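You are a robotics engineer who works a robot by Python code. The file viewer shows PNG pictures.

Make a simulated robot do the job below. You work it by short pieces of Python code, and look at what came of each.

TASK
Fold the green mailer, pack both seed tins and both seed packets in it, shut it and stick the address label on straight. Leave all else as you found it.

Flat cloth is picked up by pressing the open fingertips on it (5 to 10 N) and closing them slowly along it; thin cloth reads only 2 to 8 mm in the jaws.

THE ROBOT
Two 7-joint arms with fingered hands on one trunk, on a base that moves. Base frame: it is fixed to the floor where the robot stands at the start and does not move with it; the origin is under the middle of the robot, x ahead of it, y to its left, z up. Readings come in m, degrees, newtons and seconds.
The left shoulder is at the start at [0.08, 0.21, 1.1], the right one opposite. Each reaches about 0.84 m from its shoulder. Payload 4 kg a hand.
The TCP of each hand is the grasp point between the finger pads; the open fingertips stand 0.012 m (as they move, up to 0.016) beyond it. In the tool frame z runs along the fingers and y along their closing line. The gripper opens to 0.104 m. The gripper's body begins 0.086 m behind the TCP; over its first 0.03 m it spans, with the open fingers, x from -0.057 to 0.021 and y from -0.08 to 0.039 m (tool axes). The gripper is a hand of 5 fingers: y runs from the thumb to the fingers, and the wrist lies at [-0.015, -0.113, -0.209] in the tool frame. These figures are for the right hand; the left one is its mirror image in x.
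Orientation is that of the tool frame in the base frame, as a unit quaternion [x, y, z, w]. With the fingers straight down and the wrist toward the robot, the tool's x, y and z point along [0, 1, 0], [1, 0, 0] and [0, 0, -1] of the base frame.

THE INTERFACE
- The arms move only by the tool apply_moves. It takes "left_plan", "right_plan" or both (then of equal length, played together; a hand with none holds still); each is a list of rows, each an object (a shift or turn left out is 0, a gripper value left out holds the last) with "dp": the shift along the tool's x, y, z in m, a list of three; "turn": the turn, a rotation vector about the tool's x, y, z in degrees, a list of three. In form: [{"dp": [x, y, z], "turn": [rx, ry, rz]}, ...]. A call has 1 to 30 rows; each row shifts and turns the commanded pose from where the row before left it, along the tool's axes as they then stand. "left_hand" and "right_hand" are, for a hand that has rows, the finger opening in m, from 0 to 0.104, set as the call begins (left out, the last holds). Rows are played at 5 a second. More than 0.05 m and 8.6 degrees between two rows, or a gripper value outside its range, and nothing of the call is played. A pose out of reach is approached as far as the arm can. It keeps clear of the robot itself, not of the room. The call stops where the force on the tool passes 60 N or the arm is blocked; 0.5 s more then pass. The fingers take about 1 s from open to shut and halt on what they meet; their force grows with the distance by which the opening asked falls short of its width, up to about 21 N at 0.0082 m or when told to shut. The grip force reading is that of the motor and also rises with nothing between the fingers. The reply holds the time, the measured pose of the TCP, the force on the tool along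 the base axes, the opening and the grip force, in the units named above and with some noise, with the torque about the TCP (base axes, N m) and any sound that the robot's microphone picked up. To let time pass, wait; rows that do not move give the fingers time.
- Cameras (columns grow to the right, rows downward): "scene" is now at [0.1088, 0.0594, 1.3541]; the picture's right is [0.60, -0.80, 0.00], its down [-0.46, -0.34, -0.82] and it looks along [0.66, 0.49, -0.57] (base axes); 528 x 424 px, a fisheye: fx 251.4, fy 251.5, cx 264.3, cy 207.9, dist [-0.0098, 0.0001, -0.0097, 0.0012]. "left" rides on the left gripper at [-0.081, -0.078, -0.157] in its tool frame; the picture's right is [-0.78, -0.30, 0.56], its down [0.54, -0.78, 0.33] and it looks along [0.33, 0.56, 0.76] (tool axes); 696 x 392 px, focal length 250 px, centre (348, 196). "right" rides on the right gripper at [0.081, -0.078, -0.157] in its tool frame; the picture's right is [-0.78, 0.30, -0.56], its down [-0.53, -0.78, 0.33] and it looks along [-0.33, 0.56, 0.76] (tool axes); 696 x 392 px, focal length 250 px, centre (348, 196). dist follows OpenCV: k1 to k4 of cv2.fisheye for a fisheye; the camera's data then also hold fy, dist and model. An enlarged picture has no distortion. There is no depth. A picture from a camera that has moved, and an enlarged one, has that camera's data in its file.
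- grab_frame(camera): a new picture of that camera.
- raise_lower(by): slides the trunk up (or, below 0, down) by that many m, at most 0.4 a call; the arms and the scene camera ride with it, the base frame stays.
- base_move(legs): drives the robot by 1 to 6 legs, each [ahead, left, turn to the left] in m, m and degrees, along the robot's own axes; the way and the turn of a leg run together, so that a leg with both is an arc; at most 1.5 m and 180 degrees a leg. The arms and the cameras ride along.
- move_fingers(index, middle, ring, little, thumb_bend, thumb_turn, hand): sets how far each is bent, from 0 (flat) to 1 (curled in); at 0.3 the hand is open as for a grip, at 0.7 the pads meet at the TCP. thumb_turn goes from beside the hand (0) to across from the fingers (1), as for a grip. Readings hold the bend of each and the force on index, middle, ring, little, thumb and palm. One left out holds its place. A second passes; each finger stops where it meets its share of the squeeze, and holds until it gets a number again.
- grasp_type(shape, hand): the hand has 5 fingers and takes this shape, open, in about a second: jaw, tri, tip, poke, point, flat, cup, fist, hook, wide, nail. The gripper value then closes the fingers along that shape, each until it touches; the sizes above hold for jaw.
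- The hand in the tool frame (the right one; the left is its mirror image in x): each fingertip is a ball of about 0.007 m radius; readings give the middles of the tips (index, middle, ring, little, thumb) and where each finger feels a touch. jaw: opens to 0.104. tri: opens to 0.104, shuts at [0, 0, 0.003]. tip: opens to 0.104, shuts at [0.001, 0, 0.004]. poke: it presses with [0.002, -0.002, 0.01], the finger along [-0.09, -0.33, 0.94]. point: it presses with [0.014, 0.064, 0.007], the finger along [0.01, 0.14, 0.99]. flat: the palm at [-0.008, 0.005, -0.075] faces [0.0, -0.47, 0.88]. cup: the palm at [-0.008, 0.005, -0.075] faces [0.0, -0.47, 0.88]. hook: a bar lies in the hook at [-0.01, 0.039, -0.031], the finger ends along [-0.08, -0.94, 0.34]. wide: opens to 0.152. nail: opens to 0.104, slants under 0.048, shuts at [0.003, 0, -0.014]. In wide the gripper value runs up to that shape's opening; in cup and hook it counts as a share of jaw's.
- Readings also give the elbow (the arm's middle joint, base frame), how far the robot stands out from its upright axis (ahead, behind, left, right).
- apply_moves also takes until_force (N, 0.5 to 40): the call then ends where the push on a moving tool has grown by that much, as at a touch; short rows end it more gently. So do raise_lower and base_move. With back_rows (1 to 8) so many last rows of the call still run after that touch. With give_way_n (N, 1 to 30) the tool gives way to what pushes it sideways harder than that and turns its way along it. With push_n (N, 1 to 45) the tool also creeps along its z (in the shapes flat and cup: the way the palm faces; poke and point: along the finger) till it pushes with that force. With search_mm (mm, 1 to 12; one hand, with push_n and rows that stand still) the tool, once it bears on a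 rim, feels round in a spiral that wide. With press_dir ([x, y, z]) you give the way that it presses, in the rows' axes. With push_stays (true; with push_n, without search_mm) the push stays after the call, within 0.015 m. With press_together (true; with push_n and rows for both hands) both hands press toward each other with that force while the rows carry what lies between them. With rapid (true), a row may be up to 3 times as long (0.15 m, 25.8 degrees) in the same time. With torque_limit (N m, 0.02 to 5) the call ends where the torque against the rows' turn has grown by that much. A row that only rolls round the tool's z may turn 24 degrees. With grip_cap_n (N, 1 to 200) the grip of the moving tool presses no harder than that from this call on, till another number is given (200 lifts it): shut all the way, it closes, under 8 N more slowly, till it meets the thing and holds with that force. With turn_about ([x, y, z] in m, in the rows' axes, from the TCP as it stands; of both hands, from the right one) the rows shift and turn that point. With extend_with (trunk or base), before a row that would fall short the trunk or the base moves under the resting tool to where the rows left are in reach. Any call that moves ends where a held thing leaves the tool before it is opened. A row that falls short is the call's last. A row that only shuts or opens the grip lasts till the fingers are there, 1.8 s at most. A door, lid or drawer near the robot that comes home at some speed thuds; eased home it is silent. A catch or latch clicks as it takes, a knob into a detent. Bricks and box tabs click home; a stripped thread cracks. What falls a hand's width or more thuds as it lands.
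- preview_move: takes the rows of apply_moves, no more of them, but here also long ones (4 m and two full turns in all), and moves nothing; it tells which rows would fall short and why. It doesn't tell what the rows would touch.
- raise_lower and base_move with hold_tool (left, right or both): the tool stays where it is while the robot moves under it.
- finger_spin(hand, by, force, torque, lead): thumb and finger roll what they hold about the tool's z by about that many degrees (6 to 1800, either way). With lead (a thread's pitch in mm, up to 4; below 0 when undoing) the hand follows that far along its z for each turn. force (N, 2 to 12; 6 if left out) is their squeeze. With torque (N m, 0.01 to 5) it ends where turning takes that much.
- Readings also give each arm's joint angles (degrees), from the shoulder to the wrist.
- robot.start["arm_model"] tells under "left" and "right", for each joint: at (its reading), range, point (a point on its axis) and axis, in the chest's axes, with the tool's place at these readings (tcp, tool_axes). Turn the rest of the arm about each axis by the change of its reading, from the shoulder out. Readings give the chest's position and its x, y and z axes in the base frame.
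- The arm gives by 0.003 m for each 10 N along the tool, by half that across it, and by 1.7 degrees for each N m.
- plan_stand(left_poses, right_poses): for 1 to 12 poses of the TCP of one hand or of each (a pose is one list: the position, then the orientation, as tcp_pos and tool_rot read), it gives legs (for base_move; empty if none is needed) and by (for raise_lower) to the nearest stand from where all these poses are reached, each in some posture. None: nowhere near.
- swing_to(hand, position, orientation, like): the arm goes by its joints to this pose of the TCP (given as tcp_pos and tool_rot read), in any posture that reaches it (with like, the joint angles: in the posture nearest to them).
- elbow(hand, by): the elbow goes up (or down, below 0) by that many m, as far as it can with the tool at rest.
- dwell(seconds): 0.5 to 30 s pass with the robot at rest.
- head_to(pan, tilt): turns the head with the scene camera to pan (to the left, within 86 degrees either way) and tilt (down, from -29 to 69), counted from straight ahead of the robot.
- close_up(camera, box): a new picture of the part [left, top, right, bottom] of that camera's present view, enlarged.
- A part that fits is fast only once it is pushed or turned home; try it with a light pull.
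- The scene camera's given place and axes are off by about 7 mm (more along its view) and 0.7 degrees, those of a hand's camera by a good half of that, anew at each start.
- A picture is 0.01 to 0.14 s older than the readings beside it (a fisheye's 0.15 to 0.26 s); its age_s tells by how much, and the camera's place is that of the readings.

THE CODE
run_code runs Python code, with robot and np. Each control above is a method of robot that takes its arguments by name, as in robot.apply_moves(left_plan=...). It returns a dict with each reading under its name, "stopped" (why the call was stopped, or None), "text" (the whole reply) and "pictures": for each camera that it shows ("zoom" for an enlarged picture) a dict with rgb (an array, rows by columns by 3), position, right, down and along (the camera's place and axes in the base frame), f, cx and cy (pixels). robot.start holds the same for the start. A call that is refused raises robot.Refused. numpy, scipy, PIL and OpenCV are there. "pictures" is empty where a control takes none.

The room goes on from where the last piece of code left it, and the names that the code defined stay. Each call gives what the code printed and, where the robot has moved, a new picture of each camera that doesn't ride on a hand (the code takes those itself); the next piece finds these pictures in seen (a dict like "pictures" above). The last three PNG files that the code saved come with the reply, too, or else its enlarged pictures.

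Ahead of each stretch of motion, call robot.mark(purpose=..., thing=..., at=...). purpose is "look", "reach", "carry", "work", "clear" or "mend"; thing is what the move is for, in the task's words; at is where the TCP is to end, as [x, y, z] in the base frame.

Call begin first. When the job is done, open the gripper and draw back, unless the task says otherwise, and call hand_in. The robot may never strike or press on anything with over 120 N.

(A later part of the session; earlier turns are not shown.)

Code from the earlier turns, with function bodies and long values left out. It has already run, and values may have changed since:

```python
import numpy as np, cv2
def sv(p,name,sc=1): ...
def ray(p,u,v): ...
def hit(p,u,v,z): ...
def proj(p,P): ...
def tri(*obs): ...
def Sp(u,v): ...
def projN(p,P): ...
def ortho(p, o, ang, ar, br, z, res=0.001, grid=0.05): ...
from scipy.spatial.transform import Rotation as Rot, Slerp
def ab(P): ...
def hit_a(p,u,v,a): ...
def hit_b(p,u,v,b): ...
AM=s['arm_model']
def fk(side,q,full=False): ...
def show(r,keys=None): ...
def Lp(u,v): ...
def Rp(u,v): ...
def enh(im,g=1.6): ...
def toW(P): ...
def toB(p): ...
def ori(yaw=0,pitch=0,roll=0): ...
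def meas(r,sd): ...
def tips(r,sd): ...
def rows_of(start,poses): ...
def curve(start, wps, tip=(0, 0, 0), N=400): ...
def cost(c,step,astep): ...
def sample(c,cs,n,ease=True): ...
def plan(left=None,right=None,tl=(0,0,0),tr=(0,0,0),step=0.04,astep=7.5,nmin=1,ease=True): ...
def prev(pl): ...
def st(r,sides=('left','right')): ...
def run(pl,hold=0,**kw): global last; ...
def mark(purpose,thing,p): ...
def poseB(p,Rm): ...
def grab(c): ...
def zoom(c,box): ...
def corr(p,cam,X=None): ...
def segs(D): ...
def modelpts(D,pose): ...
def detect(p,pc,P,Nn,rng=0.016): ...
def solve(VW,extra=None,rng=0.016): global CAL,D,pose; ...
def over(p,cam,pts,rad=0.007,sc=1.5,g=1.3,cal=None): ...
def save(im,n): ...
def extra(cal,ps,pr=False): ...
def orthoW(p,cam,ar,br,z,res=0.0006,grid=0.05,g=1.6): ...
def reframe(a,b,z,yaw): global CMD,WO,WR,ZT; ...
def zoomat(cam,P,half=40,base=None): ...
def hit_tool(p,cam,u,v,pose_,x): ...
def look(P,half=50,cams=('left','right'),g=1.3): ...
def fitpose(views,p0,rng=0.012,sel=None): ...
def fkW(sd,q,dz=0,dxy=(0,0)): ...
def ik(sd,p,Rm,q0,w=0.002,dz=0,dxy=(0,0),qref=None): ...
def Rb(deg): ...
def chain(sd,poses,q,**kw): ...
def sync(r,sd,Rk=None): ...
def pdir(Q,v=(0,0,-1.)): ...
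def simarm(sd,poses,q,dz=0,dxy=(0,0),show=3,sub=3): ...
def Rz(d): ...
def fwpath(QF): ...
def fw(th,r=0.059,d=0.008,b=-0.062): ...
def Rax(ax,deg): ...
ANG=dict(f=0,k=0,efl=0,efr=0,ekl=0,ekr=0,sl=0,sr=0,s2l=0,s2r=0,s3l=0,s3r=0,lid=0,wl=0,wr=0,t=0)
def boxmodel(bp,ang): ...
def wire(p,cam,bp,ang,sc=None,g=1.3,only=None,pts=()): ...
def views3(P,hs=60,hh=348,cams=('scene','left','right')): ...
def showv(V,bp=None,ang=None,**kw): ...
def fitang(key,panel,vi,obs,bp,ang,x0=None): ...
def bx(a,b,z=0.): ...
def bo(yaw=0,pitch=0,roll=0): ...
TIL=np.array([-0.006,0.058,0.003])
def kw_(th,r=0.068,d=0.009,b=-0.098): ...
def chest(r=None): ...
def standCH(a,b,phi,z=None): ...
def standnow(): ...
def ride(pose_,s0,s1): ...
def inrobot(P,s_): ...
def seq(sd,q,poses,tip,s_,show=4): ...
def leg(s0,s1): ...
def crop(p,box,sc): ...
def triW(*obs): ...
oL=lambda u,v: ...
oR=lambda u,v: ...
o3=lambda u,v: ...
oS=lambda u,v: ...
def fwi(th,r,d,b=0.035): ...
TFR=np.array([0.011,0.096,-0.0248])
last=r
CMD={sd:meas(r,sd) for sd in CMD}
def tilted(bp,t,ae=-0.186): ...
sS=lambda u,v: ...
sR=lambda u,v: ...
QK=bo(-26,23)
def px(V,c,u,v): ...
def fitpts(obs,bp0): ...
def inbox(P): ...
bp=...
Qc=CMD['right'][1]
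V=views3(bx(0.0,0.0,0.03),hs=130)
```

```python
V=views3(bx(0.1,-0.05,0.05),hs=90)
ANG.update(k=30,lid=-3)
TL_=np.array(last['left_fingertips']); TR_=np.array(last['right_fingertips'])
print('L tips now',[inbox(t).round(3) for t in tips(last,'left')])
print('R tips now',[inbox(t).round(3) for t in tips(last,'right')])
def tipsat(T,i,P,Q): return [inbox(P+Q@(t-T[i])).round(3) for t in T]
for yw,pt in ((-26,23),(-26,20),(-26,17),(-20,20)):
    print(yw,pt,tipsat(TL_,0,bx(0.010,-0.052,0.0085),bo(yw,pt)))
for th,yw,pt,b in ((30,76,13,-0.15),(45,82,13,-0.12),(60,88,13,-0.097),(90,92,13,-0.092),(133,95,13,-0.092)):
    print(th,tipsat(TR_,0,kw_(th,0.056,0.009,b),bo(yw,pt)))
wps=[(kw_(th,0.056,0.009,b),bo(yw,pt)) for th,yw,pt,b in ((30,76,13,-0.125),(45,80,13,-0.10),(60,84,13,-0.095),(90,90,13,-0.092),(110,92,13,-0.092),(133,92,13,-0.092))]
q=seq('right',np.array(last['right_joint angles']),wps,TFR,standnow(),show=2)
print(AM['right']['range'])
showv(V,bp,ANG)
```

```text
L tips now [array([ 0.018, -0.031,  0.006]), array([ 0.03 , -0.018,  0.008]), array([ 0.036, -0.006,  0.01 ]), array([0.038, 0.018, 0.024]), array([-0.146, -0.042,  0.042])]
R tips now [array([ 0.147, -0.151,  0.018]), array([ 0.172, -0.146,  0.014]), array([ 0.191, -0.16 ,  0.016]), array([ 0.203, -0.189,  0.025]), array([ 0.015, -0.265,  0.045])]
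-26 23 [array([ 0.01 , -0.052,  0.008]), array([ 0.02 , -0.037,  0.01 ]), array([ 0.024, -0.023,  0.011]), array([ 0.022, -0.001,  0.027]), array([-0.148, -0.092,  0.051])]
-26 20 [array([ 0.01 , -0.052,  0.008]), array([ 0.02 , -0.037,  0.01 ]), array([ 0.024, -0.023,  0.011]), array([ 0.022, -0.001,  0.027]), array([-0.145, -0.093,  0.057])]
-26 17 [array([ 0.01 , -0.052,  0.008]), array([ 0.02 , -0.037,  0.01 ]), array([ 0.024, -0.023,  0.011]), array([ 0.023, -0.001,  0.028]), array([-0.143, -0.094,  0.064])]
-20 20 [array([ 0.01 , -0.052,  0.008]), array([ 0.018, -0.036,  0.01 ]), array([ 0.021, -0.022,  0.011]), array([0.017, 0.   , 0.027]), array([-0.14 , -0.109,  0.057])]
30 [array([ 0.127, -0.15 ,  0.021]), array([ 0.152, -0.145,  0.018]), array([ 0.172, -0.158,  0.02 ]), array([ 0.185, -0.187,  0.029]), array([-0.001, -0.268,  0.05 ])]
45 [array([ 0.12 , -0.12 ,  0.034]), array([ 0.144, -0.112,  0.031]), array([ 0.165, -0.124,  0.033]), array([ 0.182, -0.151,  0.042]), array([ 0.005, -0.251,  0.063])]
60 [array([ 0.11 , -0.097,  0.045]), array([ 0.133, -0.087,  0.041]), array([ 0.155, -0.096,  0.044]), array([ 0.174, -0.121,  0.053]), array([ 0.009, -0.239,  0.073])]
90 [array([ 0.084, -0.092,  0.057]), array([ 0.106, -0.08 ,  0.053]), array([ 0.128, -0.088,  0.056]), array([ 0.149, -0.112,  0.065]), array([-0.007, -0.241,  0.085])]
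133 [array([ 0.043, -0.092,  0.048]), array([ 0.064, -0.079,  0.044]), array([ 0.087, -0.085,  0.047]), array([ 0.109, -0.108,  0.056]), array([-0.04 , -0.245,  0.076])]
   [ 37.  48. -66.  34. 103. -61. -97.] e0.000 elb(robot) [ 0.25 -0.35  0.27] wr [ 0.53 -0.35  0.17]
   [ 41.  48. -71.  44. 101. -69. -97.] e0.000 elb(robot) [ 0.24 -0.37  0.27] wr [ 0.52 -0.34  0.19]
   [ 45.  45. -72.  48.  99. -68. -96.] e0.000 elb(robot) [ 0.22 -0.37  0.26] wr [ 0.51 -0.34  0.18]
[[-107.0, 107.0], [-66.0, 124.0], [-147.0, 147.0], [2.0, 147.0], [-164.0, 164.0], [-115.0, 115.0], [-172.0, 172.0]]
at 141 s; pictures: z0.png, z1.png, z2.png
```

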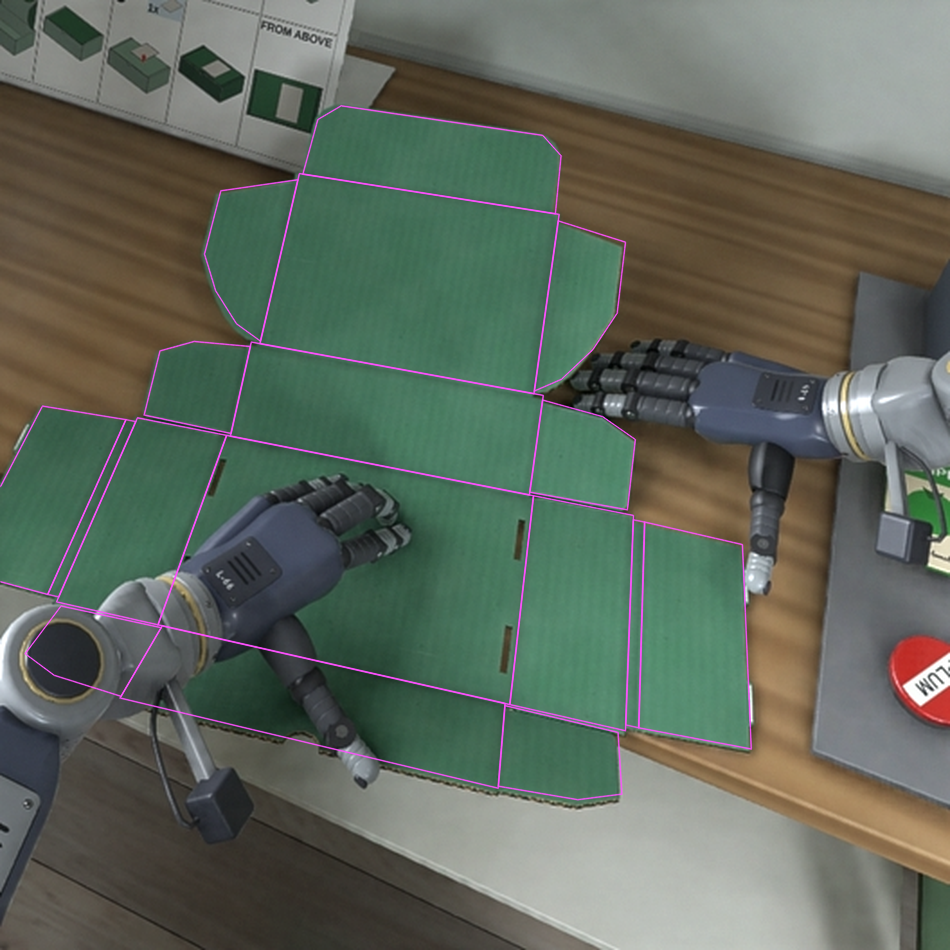

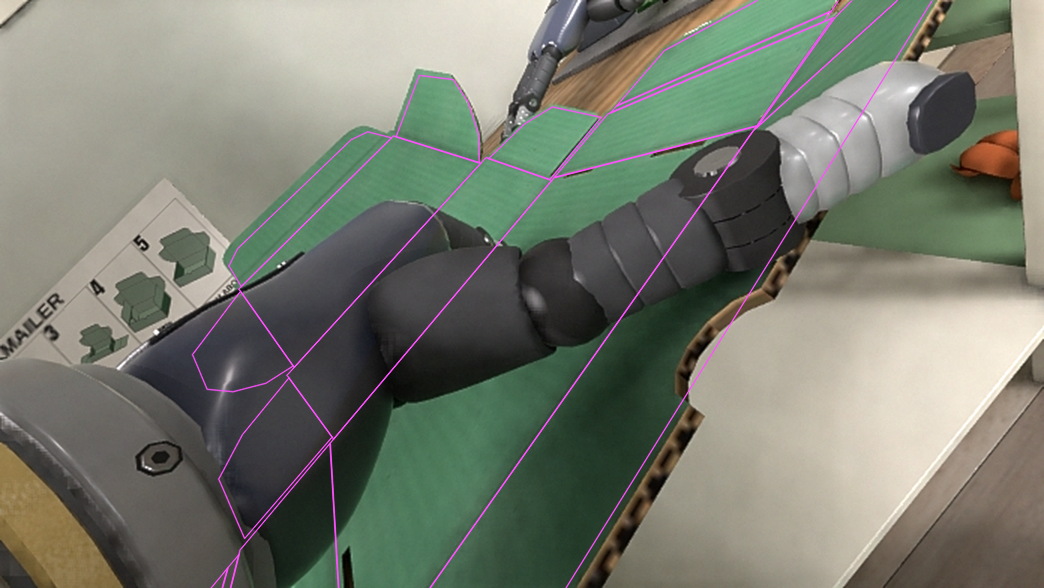

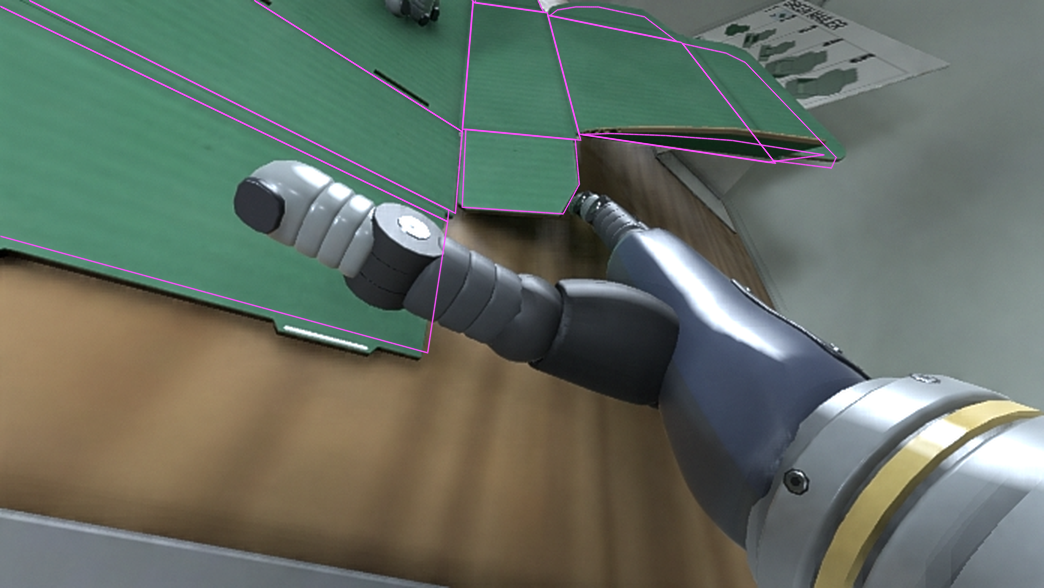

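```python
wps=[(kw_(30,0.097,0.022,-0.125),bo(74,13))]+[(kw_(th,0.097,d,b),bo(yw,pt)) for th,d,yw,pt,b in ((32,0.011,74,13,-0.088),(60,0.009,76,13,-0.085),(90,0.009,78,13,-0.085),(112,0.009,80,13,-0.085),(133,0.009,80,13,-0.085))]
q=seq('right',np.array(last['right_joint angles']),wps,TFR,standnow(),show=1)
for P,Q in wps: print(tipsat(TR_,0,P,Q))
print(CMD['left'][0],meas(last,'left')[0], np.degrees(Rot.from_matrix(CMD['left'][1].T@meas(last,'left')[1]).magnitude()), np.degrees(Rot.from_matrix(CMD['left'][1].T@QK).magnitude()))
```

```text
[  32.   52.  -61.   18.  109.  -62. -104.] e0.000 elb(robot) [ 0.27 -0.35  0.28] wr [ 0.54 -0.39  0.16]
   [ 29.  53. -62.  21. 108. -59. -99.] e0.000 elb(robot) [ 0.28 -0.34  0.29] wr [ 0.55 -0.36  0.17]
   [ 34.  50. -66.  33. 104. -57. -90.] e0.000 elb(robot) [ 0.26 -0.35  0.28] wr [ 0.55 -0.34  0.18]
   [ 41.  49. -70.  47.  99. -57. -82.] e0.000 elb(robot) [ 0.24 -0.37  0.27] wr [ 0.53 -0.34  0.21]
   [ 49.  47. -74.  59.  95. -58. -76.] e0.000 elb(robot) [ 0.21 -0.39  0.27] wr [ 0.5  -0.33  0.23]
   [ 56.  44. -78.  67.  92. -60. -74.] e0.000 elb(robot) [ 0.18 -0.39  0.26] wr [ 0.48 -0.33  0.23]
   [ 63.  40. -83.  74.  88. -60. -73.] e0.000 elb(robot) [ 0.15 -0.39  0.25] wr [ 0.45 -0.32  0.22]
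   [ 66.  38. -85.  75.  86. -59. -74.] e0.000 elb(robot) [ 0.14 -0.39  0.24] wr [ 0.43 -0.32  0.21]
[array([ 0.17 , -0.125,  0.03 ]), array([ 0.194, -0.121,  0.027]), array([ 0.213, -0.135,  0.029]), array([ 0.226, -0.164,  0.038]), array([ 0.037, -0.239,  0.059])]
[array([ 0.163, -0.088,  0.043]), array([ 0.187, -0.084,  0.039]), array([ 0.206, -0.098,  0.042]), array([ 0.219, -0.127,  0.051]), array([ 0.03 , -0.202,  0.071])]
[array([ 0.131, -0.085,  0.081]), array([ 0.155, -0.08 ,  0.077]), array([ 0.175, -0.093,  0.079]), array([ 0.188, -0.122,  0.088]), array([ 0.002, -0.203,  0.109])]
[array([ 0.083, -0.085,  0.098]), array([ 0.108, -0.079,  0.094]), array([ 0.128, -0.092,  0.097]), array([ 0.142, -0.12 ,  0.106]), array([-0.041, -0.207,  0.126])]
[array([ 0.047, -0.085,  0.094]), array([ 0.071, -0.078,  0.091]), array([ 0.091, -0.09 ,  0.093]), array([ 0.106, -0.118,  0.102]), array([-0.073, -0.212,  0.123])]
[array([ 0.015, -0.085,  0.078]), array([ 0.039, -0.078,  0.074]), array([ 0.06 , -0.09 ,  0.077]), array([ 0.075, -0.118,  0.086]), array([-0.105, -0.212,  0.106])]
[-0.17408495  0.01754591 -0.0223    ] [-0.17216901  0.01912441 -0.0175    ] 2.6174852399107094 0.0
at 141 s; pictures: none, as the robot has not moved
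```

```python
sync(last,'left',QK)
QK2=bo(-26,19,0)
mark('reach','green mailer floor and back wall',bx(0.010,-0.055,0.0095)-QK2@TIL)
pl=plan(left=[(bx(0.017,-0.034,0.013),QK),(bx(0.011,-0.05,0.016),QK2),(bx(0.010,-0.055,0.013),QK2)],tl=TIL,
        right=[(bx(0.157,-0.135,0.024),bo(74,13)),(bx(0.163,-0.115,0.03),bo(74,13))],tr=TFR,nmin=4,step=0.02,astep=5)
r=run(pl)
print([inbox(t).round(3) for t in tips(r,'left')],[inbox(t).round(3) for t in tips(r,'right')])
```

```text
t 142.2 stopped: stopped in row 3 (left hand): the held thing left the tool; the commanded pose is now the measured one
  left p [-0.1718  0.0164 -0.0115] err [0. 0. 0.] 0.0deg F [-0.9 -1.   2.2] w 0.1513 ff [1.4, 1.1, 0.0, 0.1, 0.0, 0.1] q [48.1, 1.4, -58.9, 77.1, 60.5, -38.5, -72.9] elb [-0.63  0.05  0.18]
  right p [ 0.0304 -0.1832 -0.0275] err [0. 0. 0.] 0.6deg F [-0.   0.2 -0.6] w 0.1628 ff [0.1, 0.0, 0.0, 0.0, 0.0, 0.0] q [34.7, 50.2, -61.7, 22.4, 106.8, -61.9, -103.1] elb [-0.24 -0.41  0.27]
  + left_touch [[-0.0083, 0.053, 0.0085], [0.008, 0.0564, 0.0105], None, None, None]
  + left joints allow a turn about the tool's z of [200.0, -80.0]
  + right joints allow a turn about the tool's z of [40.0, -10.0]
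  + stopped in row 3 (left hand) the held thing left the tool; the commanded pose is now the measured one
[array([ 0.014, -0.037,  0.008]), array([ 0.025, -0.023,  0.009]), array([ 0.036, -0.008,  0.014]), array([0.038, 0.015, 0.029]), array([-0.143, -0.046,  0.061])] [array([ 0.151, -0.143,  0.019]), array([ 0.177, -0.138,  0.015]), array([ 0.195, -0.153,  0.018]), array([ 0.208, -0.182,  0.027]), array([ 0.02 , -0.258,  0.046])]
at 142 s; pictures: scene
```

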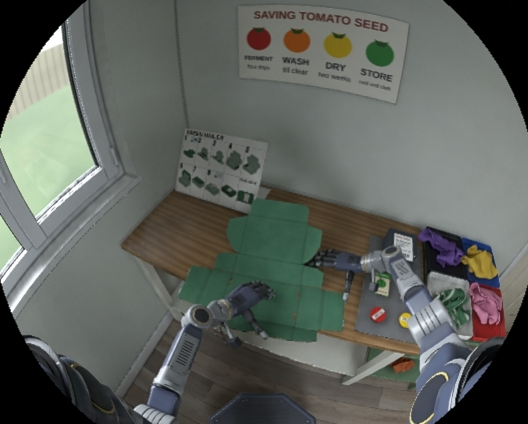

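```python
pl=plan(left=[(bx(0.012,-0.046,0.014),QK2),(bx(0.010,-0.055,0.011),QK2)],tl=TIL,
        right=[(bx(0.163,-0.115,0.03),bo(74,13))],tr=TFR,nmin=3,step=0.02,astep=5)
r=run(pl)
print([inbox(t).round(3) for t in tips(r,'left')],[inbox(t).round(3) for t in tips(r,'right')])
def press(sd,Q,n=20,rows=5,v=(0,0,-1.),**kw):
    global last
    r=robot.apply_moves(**{sd+'_plan':[{}]*rows},push_n=n,press_dir=pdir(Q,v),push_stays=True,**kw); last=r; sync(r,sd,Q); st(r,[sd]); return r
if not r['stopped']:
    r=press('left',QK2,18,5)
    print([inbox(t).round(3) for t in tips(r,'left')])
```

```text
t 144.1 stopped: None
  left p [-0.1803 -0.0121 -0.0068] err [ 0.   0.2 -1.8] 0.2deg F [-0.  -0.9  0.8] w 0.1525 ff [0.2, 0.0, 0.1, 0.0, 0.0, 0.1] q [46.8, -6.4, -62.2, 84.7, 29.6, -32.8, -43.8] elb [-0.64  0.01  0.18]
  right p [ 0.0336 -0.1528 -0.0132] err [-1.3  1.3  2.6] 0.6deg F [0.2 0.6 0.3] w 0.1628 ff [0.0, 0.0, 0.0, 0.0, 0.0, 0.0] q [32.3, 50.8, -61.6, 24.9, 105.6, -59.9, -98.5] elb [-0.23 -0.39  0.28]
  + left joints allow a turn about the tool's z of [210.0, -60.0]
  + right joints allow a turn about the tool's z of [40.0, -10.0]
[array([ 0.008, -0.055,  0.008]), array([ 0.019, -0.04 ,  0.009]), array([ 0.025, -0.025,  0.013]), array([ 0.025, -0.003,  0.03 ]), array([-0.14 , -0.096,  0.072])] [array([ 0.16 , -0.114,  0.033]), array([ 0.185, -0.109,  0.03 ]), array([ 0.204, -0.123,  0.032]), array([ 0.217, -0.153,  0.041]), array([ 0.029, -0.229,  0.061])]
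t 145.6 stopped: None
  left p [-0.176  -0.0119 -0.0112] err [-1.8 -0.   9.1] 2.6deg F [-3.6 -0.  18.2] w 0.1532 ff [3.3, 14.3, 0.1, 0.1, 0.1, 0.0] q [45.7, -6.3, -60.8, 82.2, 35.2, -28.8, -49.4] elb [-0.64  0.02  0.18]
  + left_mean force [-3.51, -1.2, 11.64]
  + left_still pressing with 18
  + left_touch [[-0.0047, 0.0564, 0.0071], [0.0105, 0.0627, 0.0111], None, None, None]
  + right_mean force [-0.07, 0.09, -0.17]
  + left joints allow a turn about the tool's z of [210.0, -70.0]
[array([ 0.014, -0.054,  0.008]), array([ 0.024, -0.04 ,  0.008]), array([ 0.028, -0.025,  0.011]), array([ 0.028, -0.003,  0.028]), array([-0.139, -0.096,  0.064])]
at 146 s; pictures: scene
```

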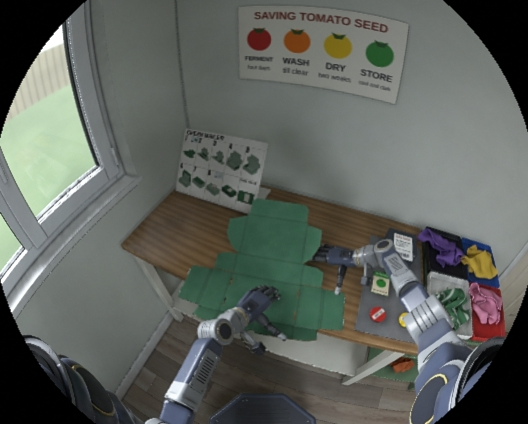

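```python
mark('work','green mailer back wall',kw_(133,0.097,0.009,-0.088)-bo(80,13)@TFR)
wps=[(kw_(th,0.097,d,b),bo(yw,pt)) for th,d,yw,pt,b in ((34,0.011,74,13,-0.091),(47,0.01,75,13,-0.088),(60,0.009,76,13,-0.087),(75,0.009,77,13,-0.087),(90,0.009,78,13,-0.087),(108,0.009,80,13,-0.087))]
pl=plan(right=wps,tr=TFR,step=0.018)
r=run(pl)
print(len(pl['right']),[inbox(t).round(3) for t in tips(r,'right')],r['left_contact_force'],r['left_finger forces'])
V=views3(bx(0.03,-0.03,0.07),hs=110); ANG['k']=108; showv(V,bp,ANG)
```

```text
t 148.1 stopped: None
  right p [-0.0706 -0.1465  0.0527] err [-1.7 -1.3  2.4] 0.1deg F [ 1.4 -1.3 -0.5] w 0.1639 ff [1.5, 0.0, 0.0, 0.0, 0.1, 0.0] q [58.7, 42.6, -78.4, 70.1, 89.9, -61.5, -74.0] elb [-0.3  -0.48  0.25]
  + left_still pressing with 18
  + left_touch [[-0.0047, 0.0545, 0.0081], [0.0106, 0.0624, 0.011], None, None, None]
  + right_touch [[0.0187, 0.0818, -0.0412], None, None, None, None]
  + right joints allow a turn about the tool's z of [220.0, -120.0]
10 [array([ 0.05 , -0.084,  0.103]), array([ 0.075, -0.081,  0.095]), array([ 0.095, -0.093,  0.097]), array([ 0.11 , -0.121,  0.106]), array([-0.07 , -0.215,  0.127])] [-0.7, -3.1, 18.2] [5.3, 13.3, 0.1, 0.1, 0.2, 0.0]
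at 148 s; pictures: scene, z0.png, z1.png, z2.png
```

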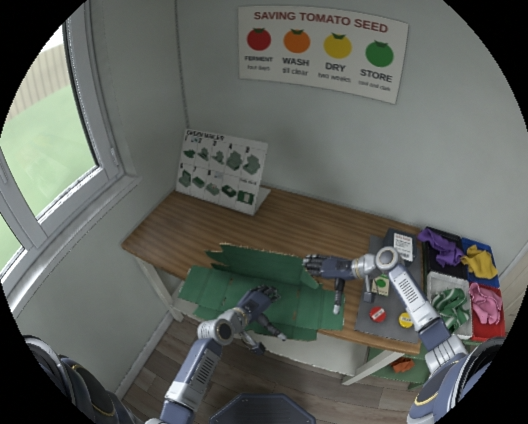

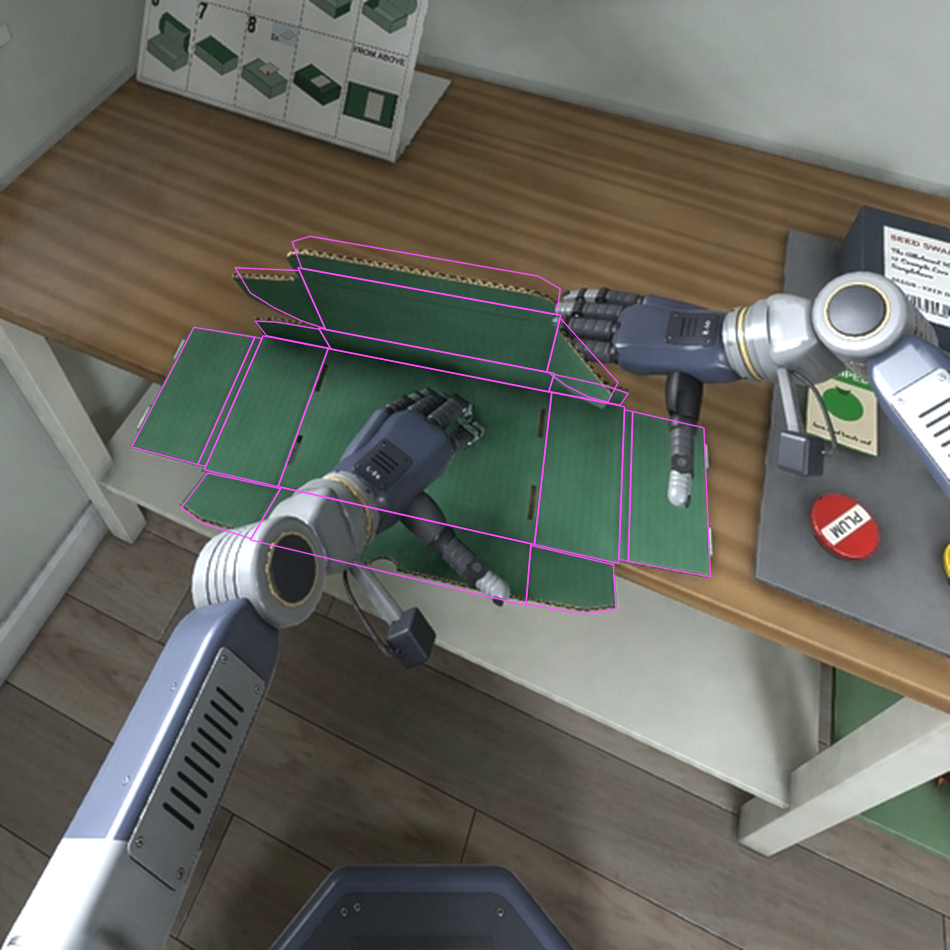

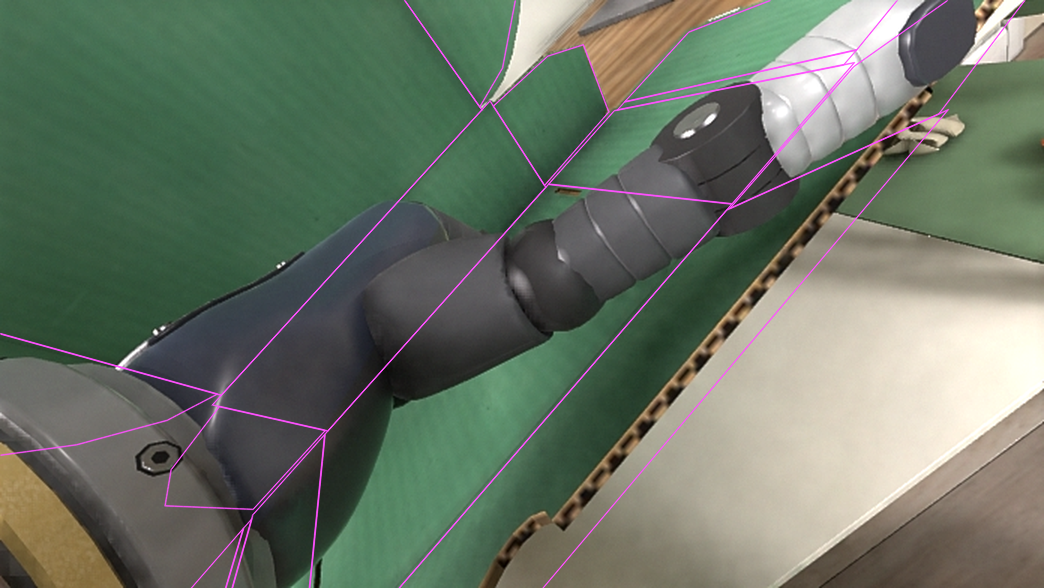

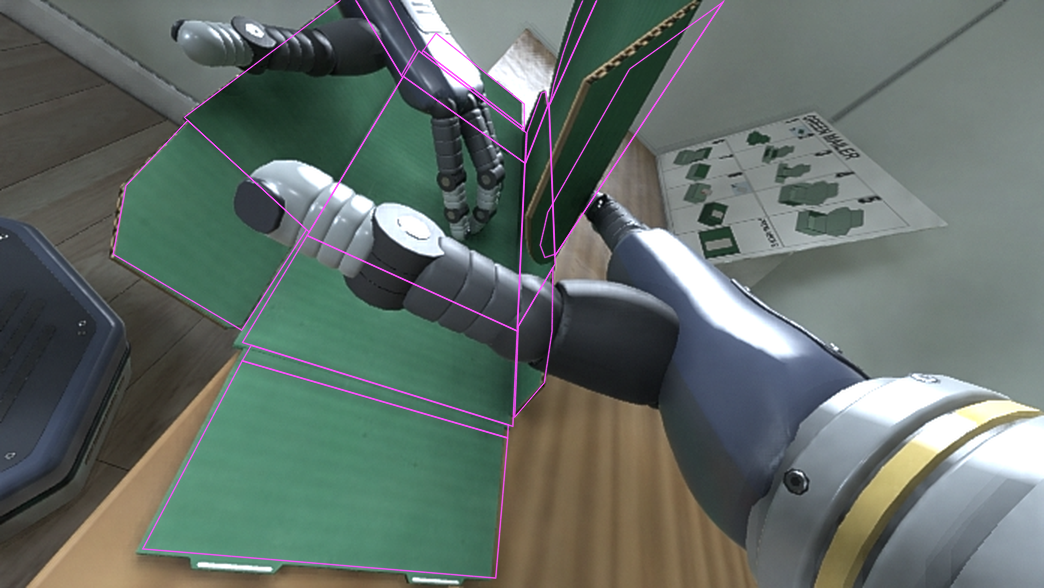

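```python
wps=[(kw_(th,0.097,0.009,-0.087),bo(80,13)) for th in (117,126,134)]
pl=plan(right=wps,tr=TFR,step=0.008,ease=False)
r=run(pl,until_force=3.5)
print(len(pl['right']),[inbox(t).round(3) for t in tips(r,'right')],r['left_contact_force'],r['left_finger forces'])
V=views3(bx(0.03,-0.03,0.07),hs=110); ANG['k']=133;ANG['lid']=0; showv(V,bp,ANG)
```

```text
t 150.4 stopped: None
  right p [-0.1105 -0.1524  0.0342] err [-2.6 -0.3  2.9] 0.8deg F [1.7 0.1 2.4] w 0.1659 ff [1.8, 0.1, 0.1, 0.0, 0.0, 0.0] q [67.4, 37.3, -84.5, 76.0, 86.5, -60.9, -75.0] elb [-0.34 -0.48  0.24]
  + left_still pressing with 18
  + left_touch [[-0.0057, 0.0586, 0.0073], [0.0089, 0.065, 0.0101], None, None, None]
  + right_touch [[0.0109, 0.0967, -0.0248], None, None, None, None]
  + right joints allow a turn about the tool's z of [140.0, -130.0]
6 [array([ 0.015, -0.086,  0.085]), array([ 0.034, -0.08 ,  0.078]), array([ 0.054, -0.092,  0.08 ]), array([ 0.069, -0.12 ,  0.089]), array([-0.11 , -0.216,  0.108])] [-6.0, -2.4, 17.3] [0.5, 16.6, 0.0, 0.0, 0.1, 0.0]
at 151 s; pictures: scene, z0.png, z1.png, z2.png
```

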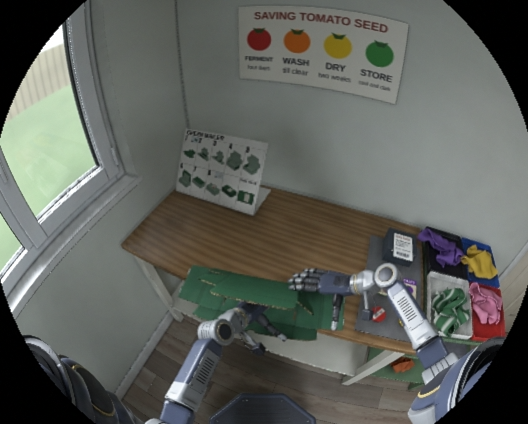

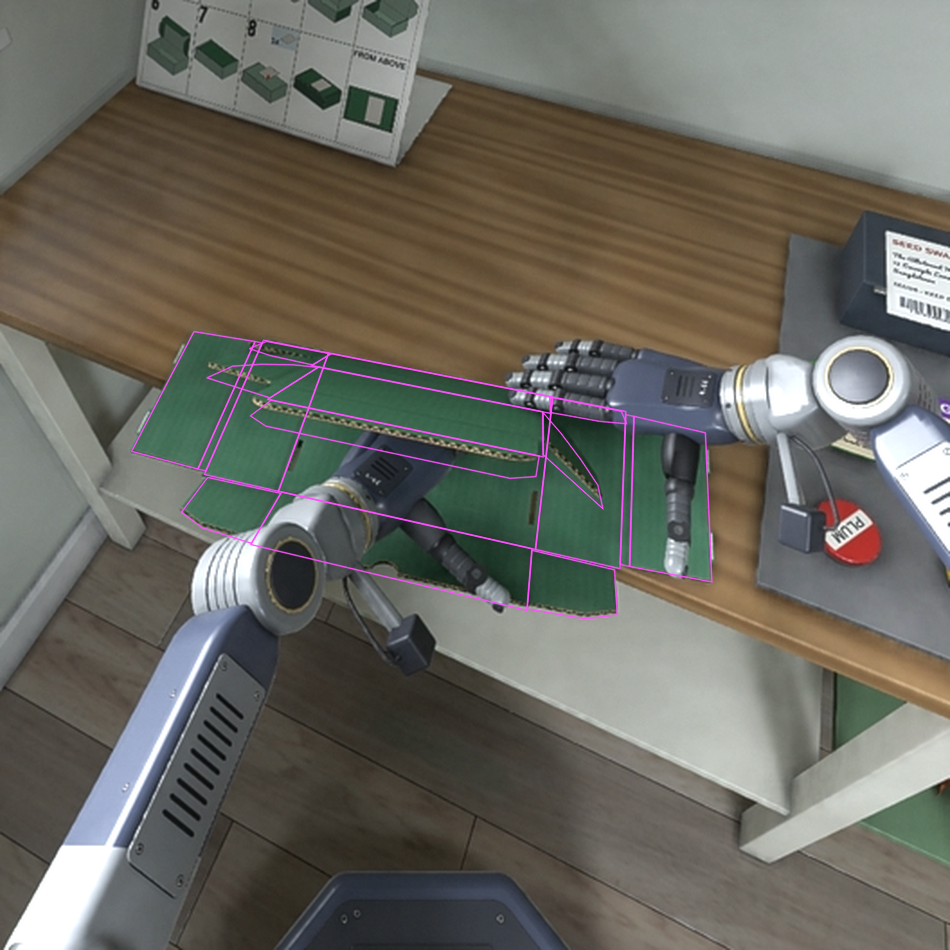

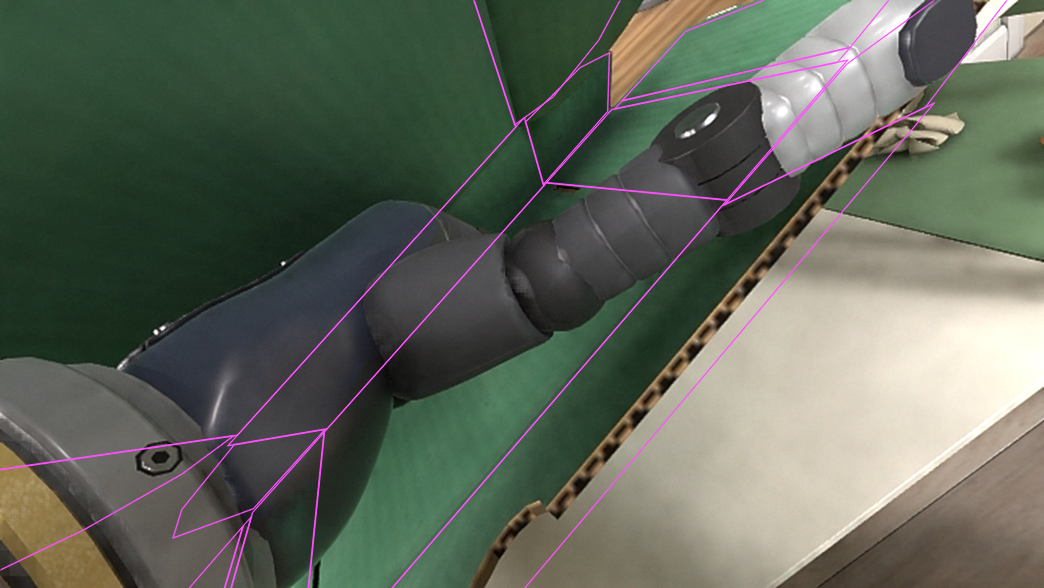

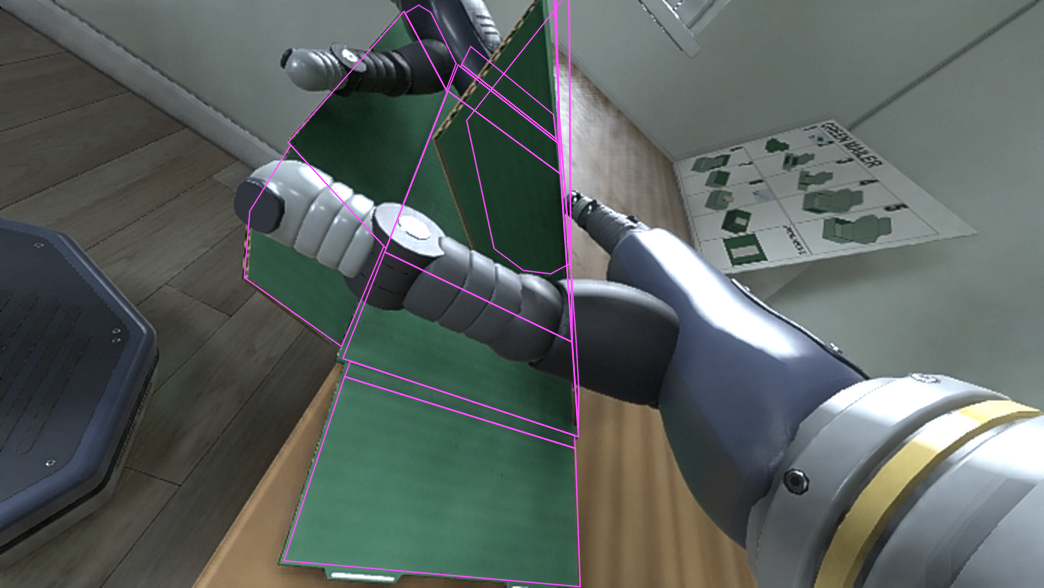

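```python
pl=plan(right=[(kw_(140,0.097,0.009,-0.087),bo(80,13))],tr=TFR,step=0.004,ease=False)
r=run(pl,until_force=2.5)
print(len(pl['right']),[inbox(t).round(3) for t in tips(r,'right')],r['left_contact_force'],r['left_finger forces'])
V=views3(bx(0.03,-0.03,0.07),hs=110); ANG['k']=135; showv(V,bp,ANG)
```

```text
t 152.3 stopped: stopped in row 3 (right hand): the force on the tool changed by as much as was asked; the commanded pose now lies on the row's line, as far along as the tool got
  right p [-0.116  -0.1529  0.0304] err [0. 0. 0.] 0.0deg F [4.6 2.3 3.4] w 0.1618 ff [5.5, 0.1, 0.0, 0.0, 0.1, 0.0] q [69.4, 35.7, -85.4, 76.6, 85.8, -60.5, -75.3] elb [-0.35 -0.48  0.23]
  + left_still pressing with 18
  + left_touch [[-0.0043, 0.0584, 0.0065], [0.0096, 0.0652, 0.0105], None, None, None]
  + right_touch [[0.0163, 0.0933, -0.0208], None, None, None, None]
  + right joints allow a turn about the tool's z of [140.0, -130.0]
  + stopped in row 3 (right hand) the force on the tool changed by as much as was asked; the commanded pose now lies on the row's line, as far along as the tool got
3 [array([ 0.004, -0.088,  0.077]), array([ 0.03 , -0.08 ,  0.075]), array([ 0.05 , -0.093,  0.077]), array([ 0.065, -0.121,  0.085]), array([-0.116, -0.214,  0.104])] [-6.4, -4.1, 16.1] [1.2, 25.3, 0.0, 0.1, 0.0, 0.0]
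at 152 s; pictures: scene, z0.png, z1.png, z2.png
```

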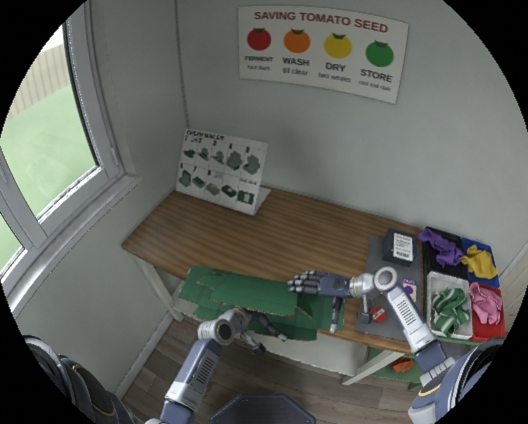

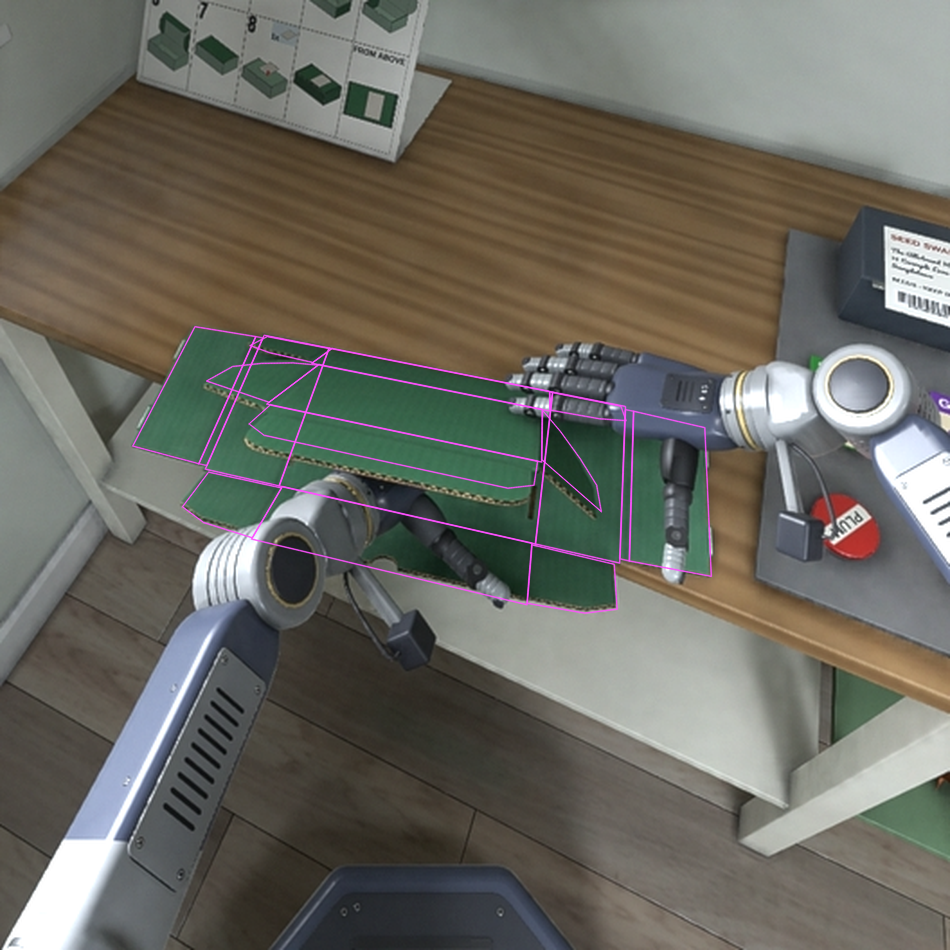

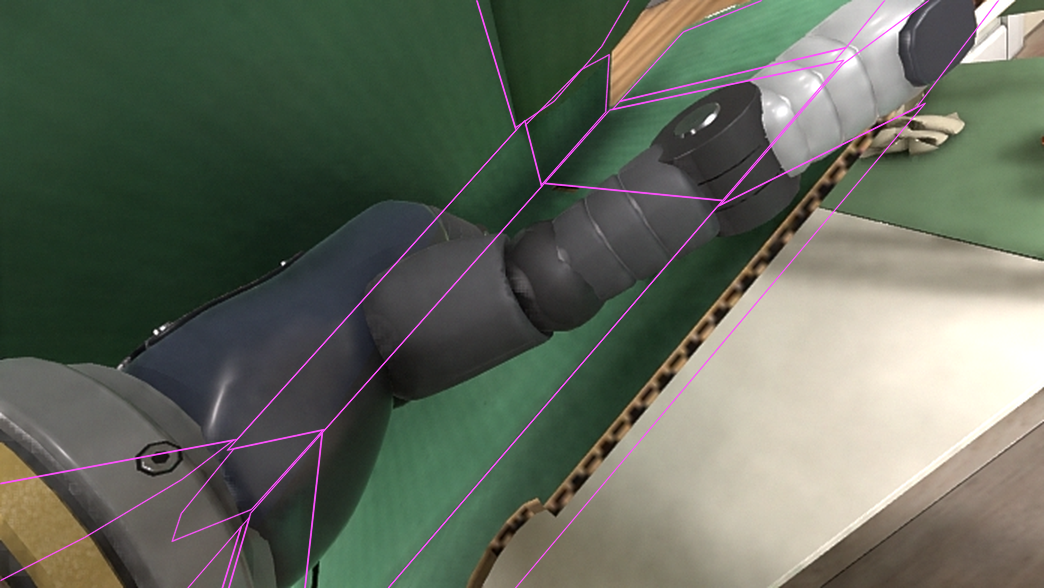

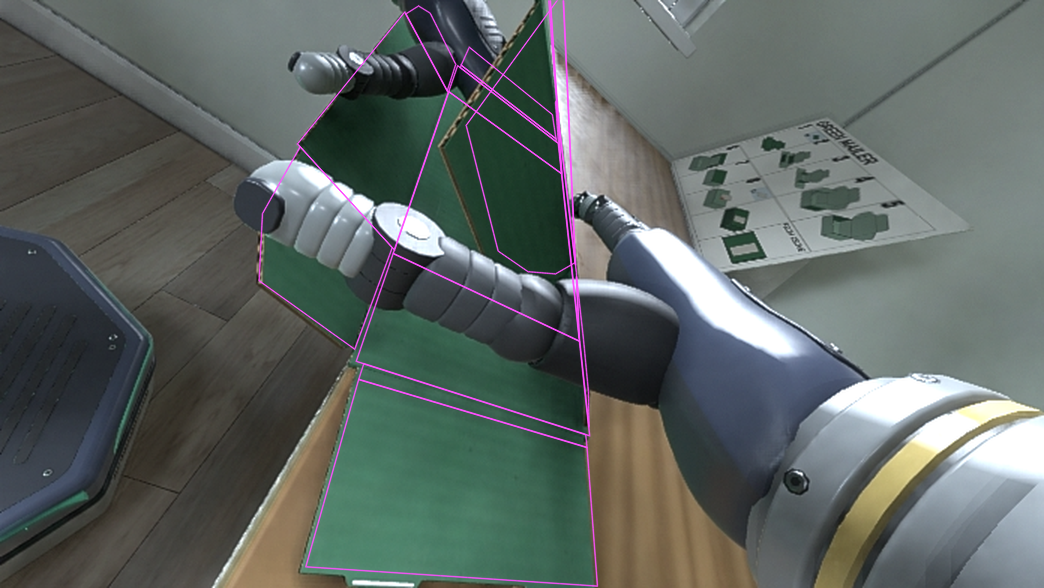

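```python
CMD['right']=(CMD['right'][0],bo(80,13))
mark('clear','green mailer back wall',bx(0.10,-0.19,0.115)-bo(82,5)@TFR)
wps=[(kw_(th,0.097,0.009,b),bo(yw,13)) for th,yw,b in ((120,80,-0.087),(105,80,-0.087),(90,78,-0.087),(76,77,-0.088),(64,76,-0.095))]+[(bx(0.128,-0.15,0.098),bo(78,10)),(bx(0.10,-0.19,0.115),bo(82,5))]
pl=plan(right=wps,tr=TFR,step=0.022)
r=run(pl)
V=views3(bx(0.03,-0.03,0.07),hs=110); ANG.update(k=71,lid=0,wr=45,f=34); showv(V,bp,ANG)
```

```text
t 155.9 stopped: None
  right p [ 0.0021 -0.2455  0.0789] err [ 3.5 -2.2 -3. ] 0.5deg F [-0.4  1.   0.5] w 0.1627 ff [0.1, 0.0, 0.0, 0.0, 0.0, 0.0] q [54.6, 55.9, -72.2, 53.9, 94.9, -73.8, -82.8] elb [-0.26 -0.49  0.3 ]
  + left_still pressing with 18
  + left_touch [[-0.0033, 0.0561, 0.0066], [0.0106, 0.0631, 0.0111], None, None, None]
  + right joints allow a turn about the tool's z of [250.0, -60.0]
at 156 s; pictures: scene, z0.png, z1.png, z2.png
```

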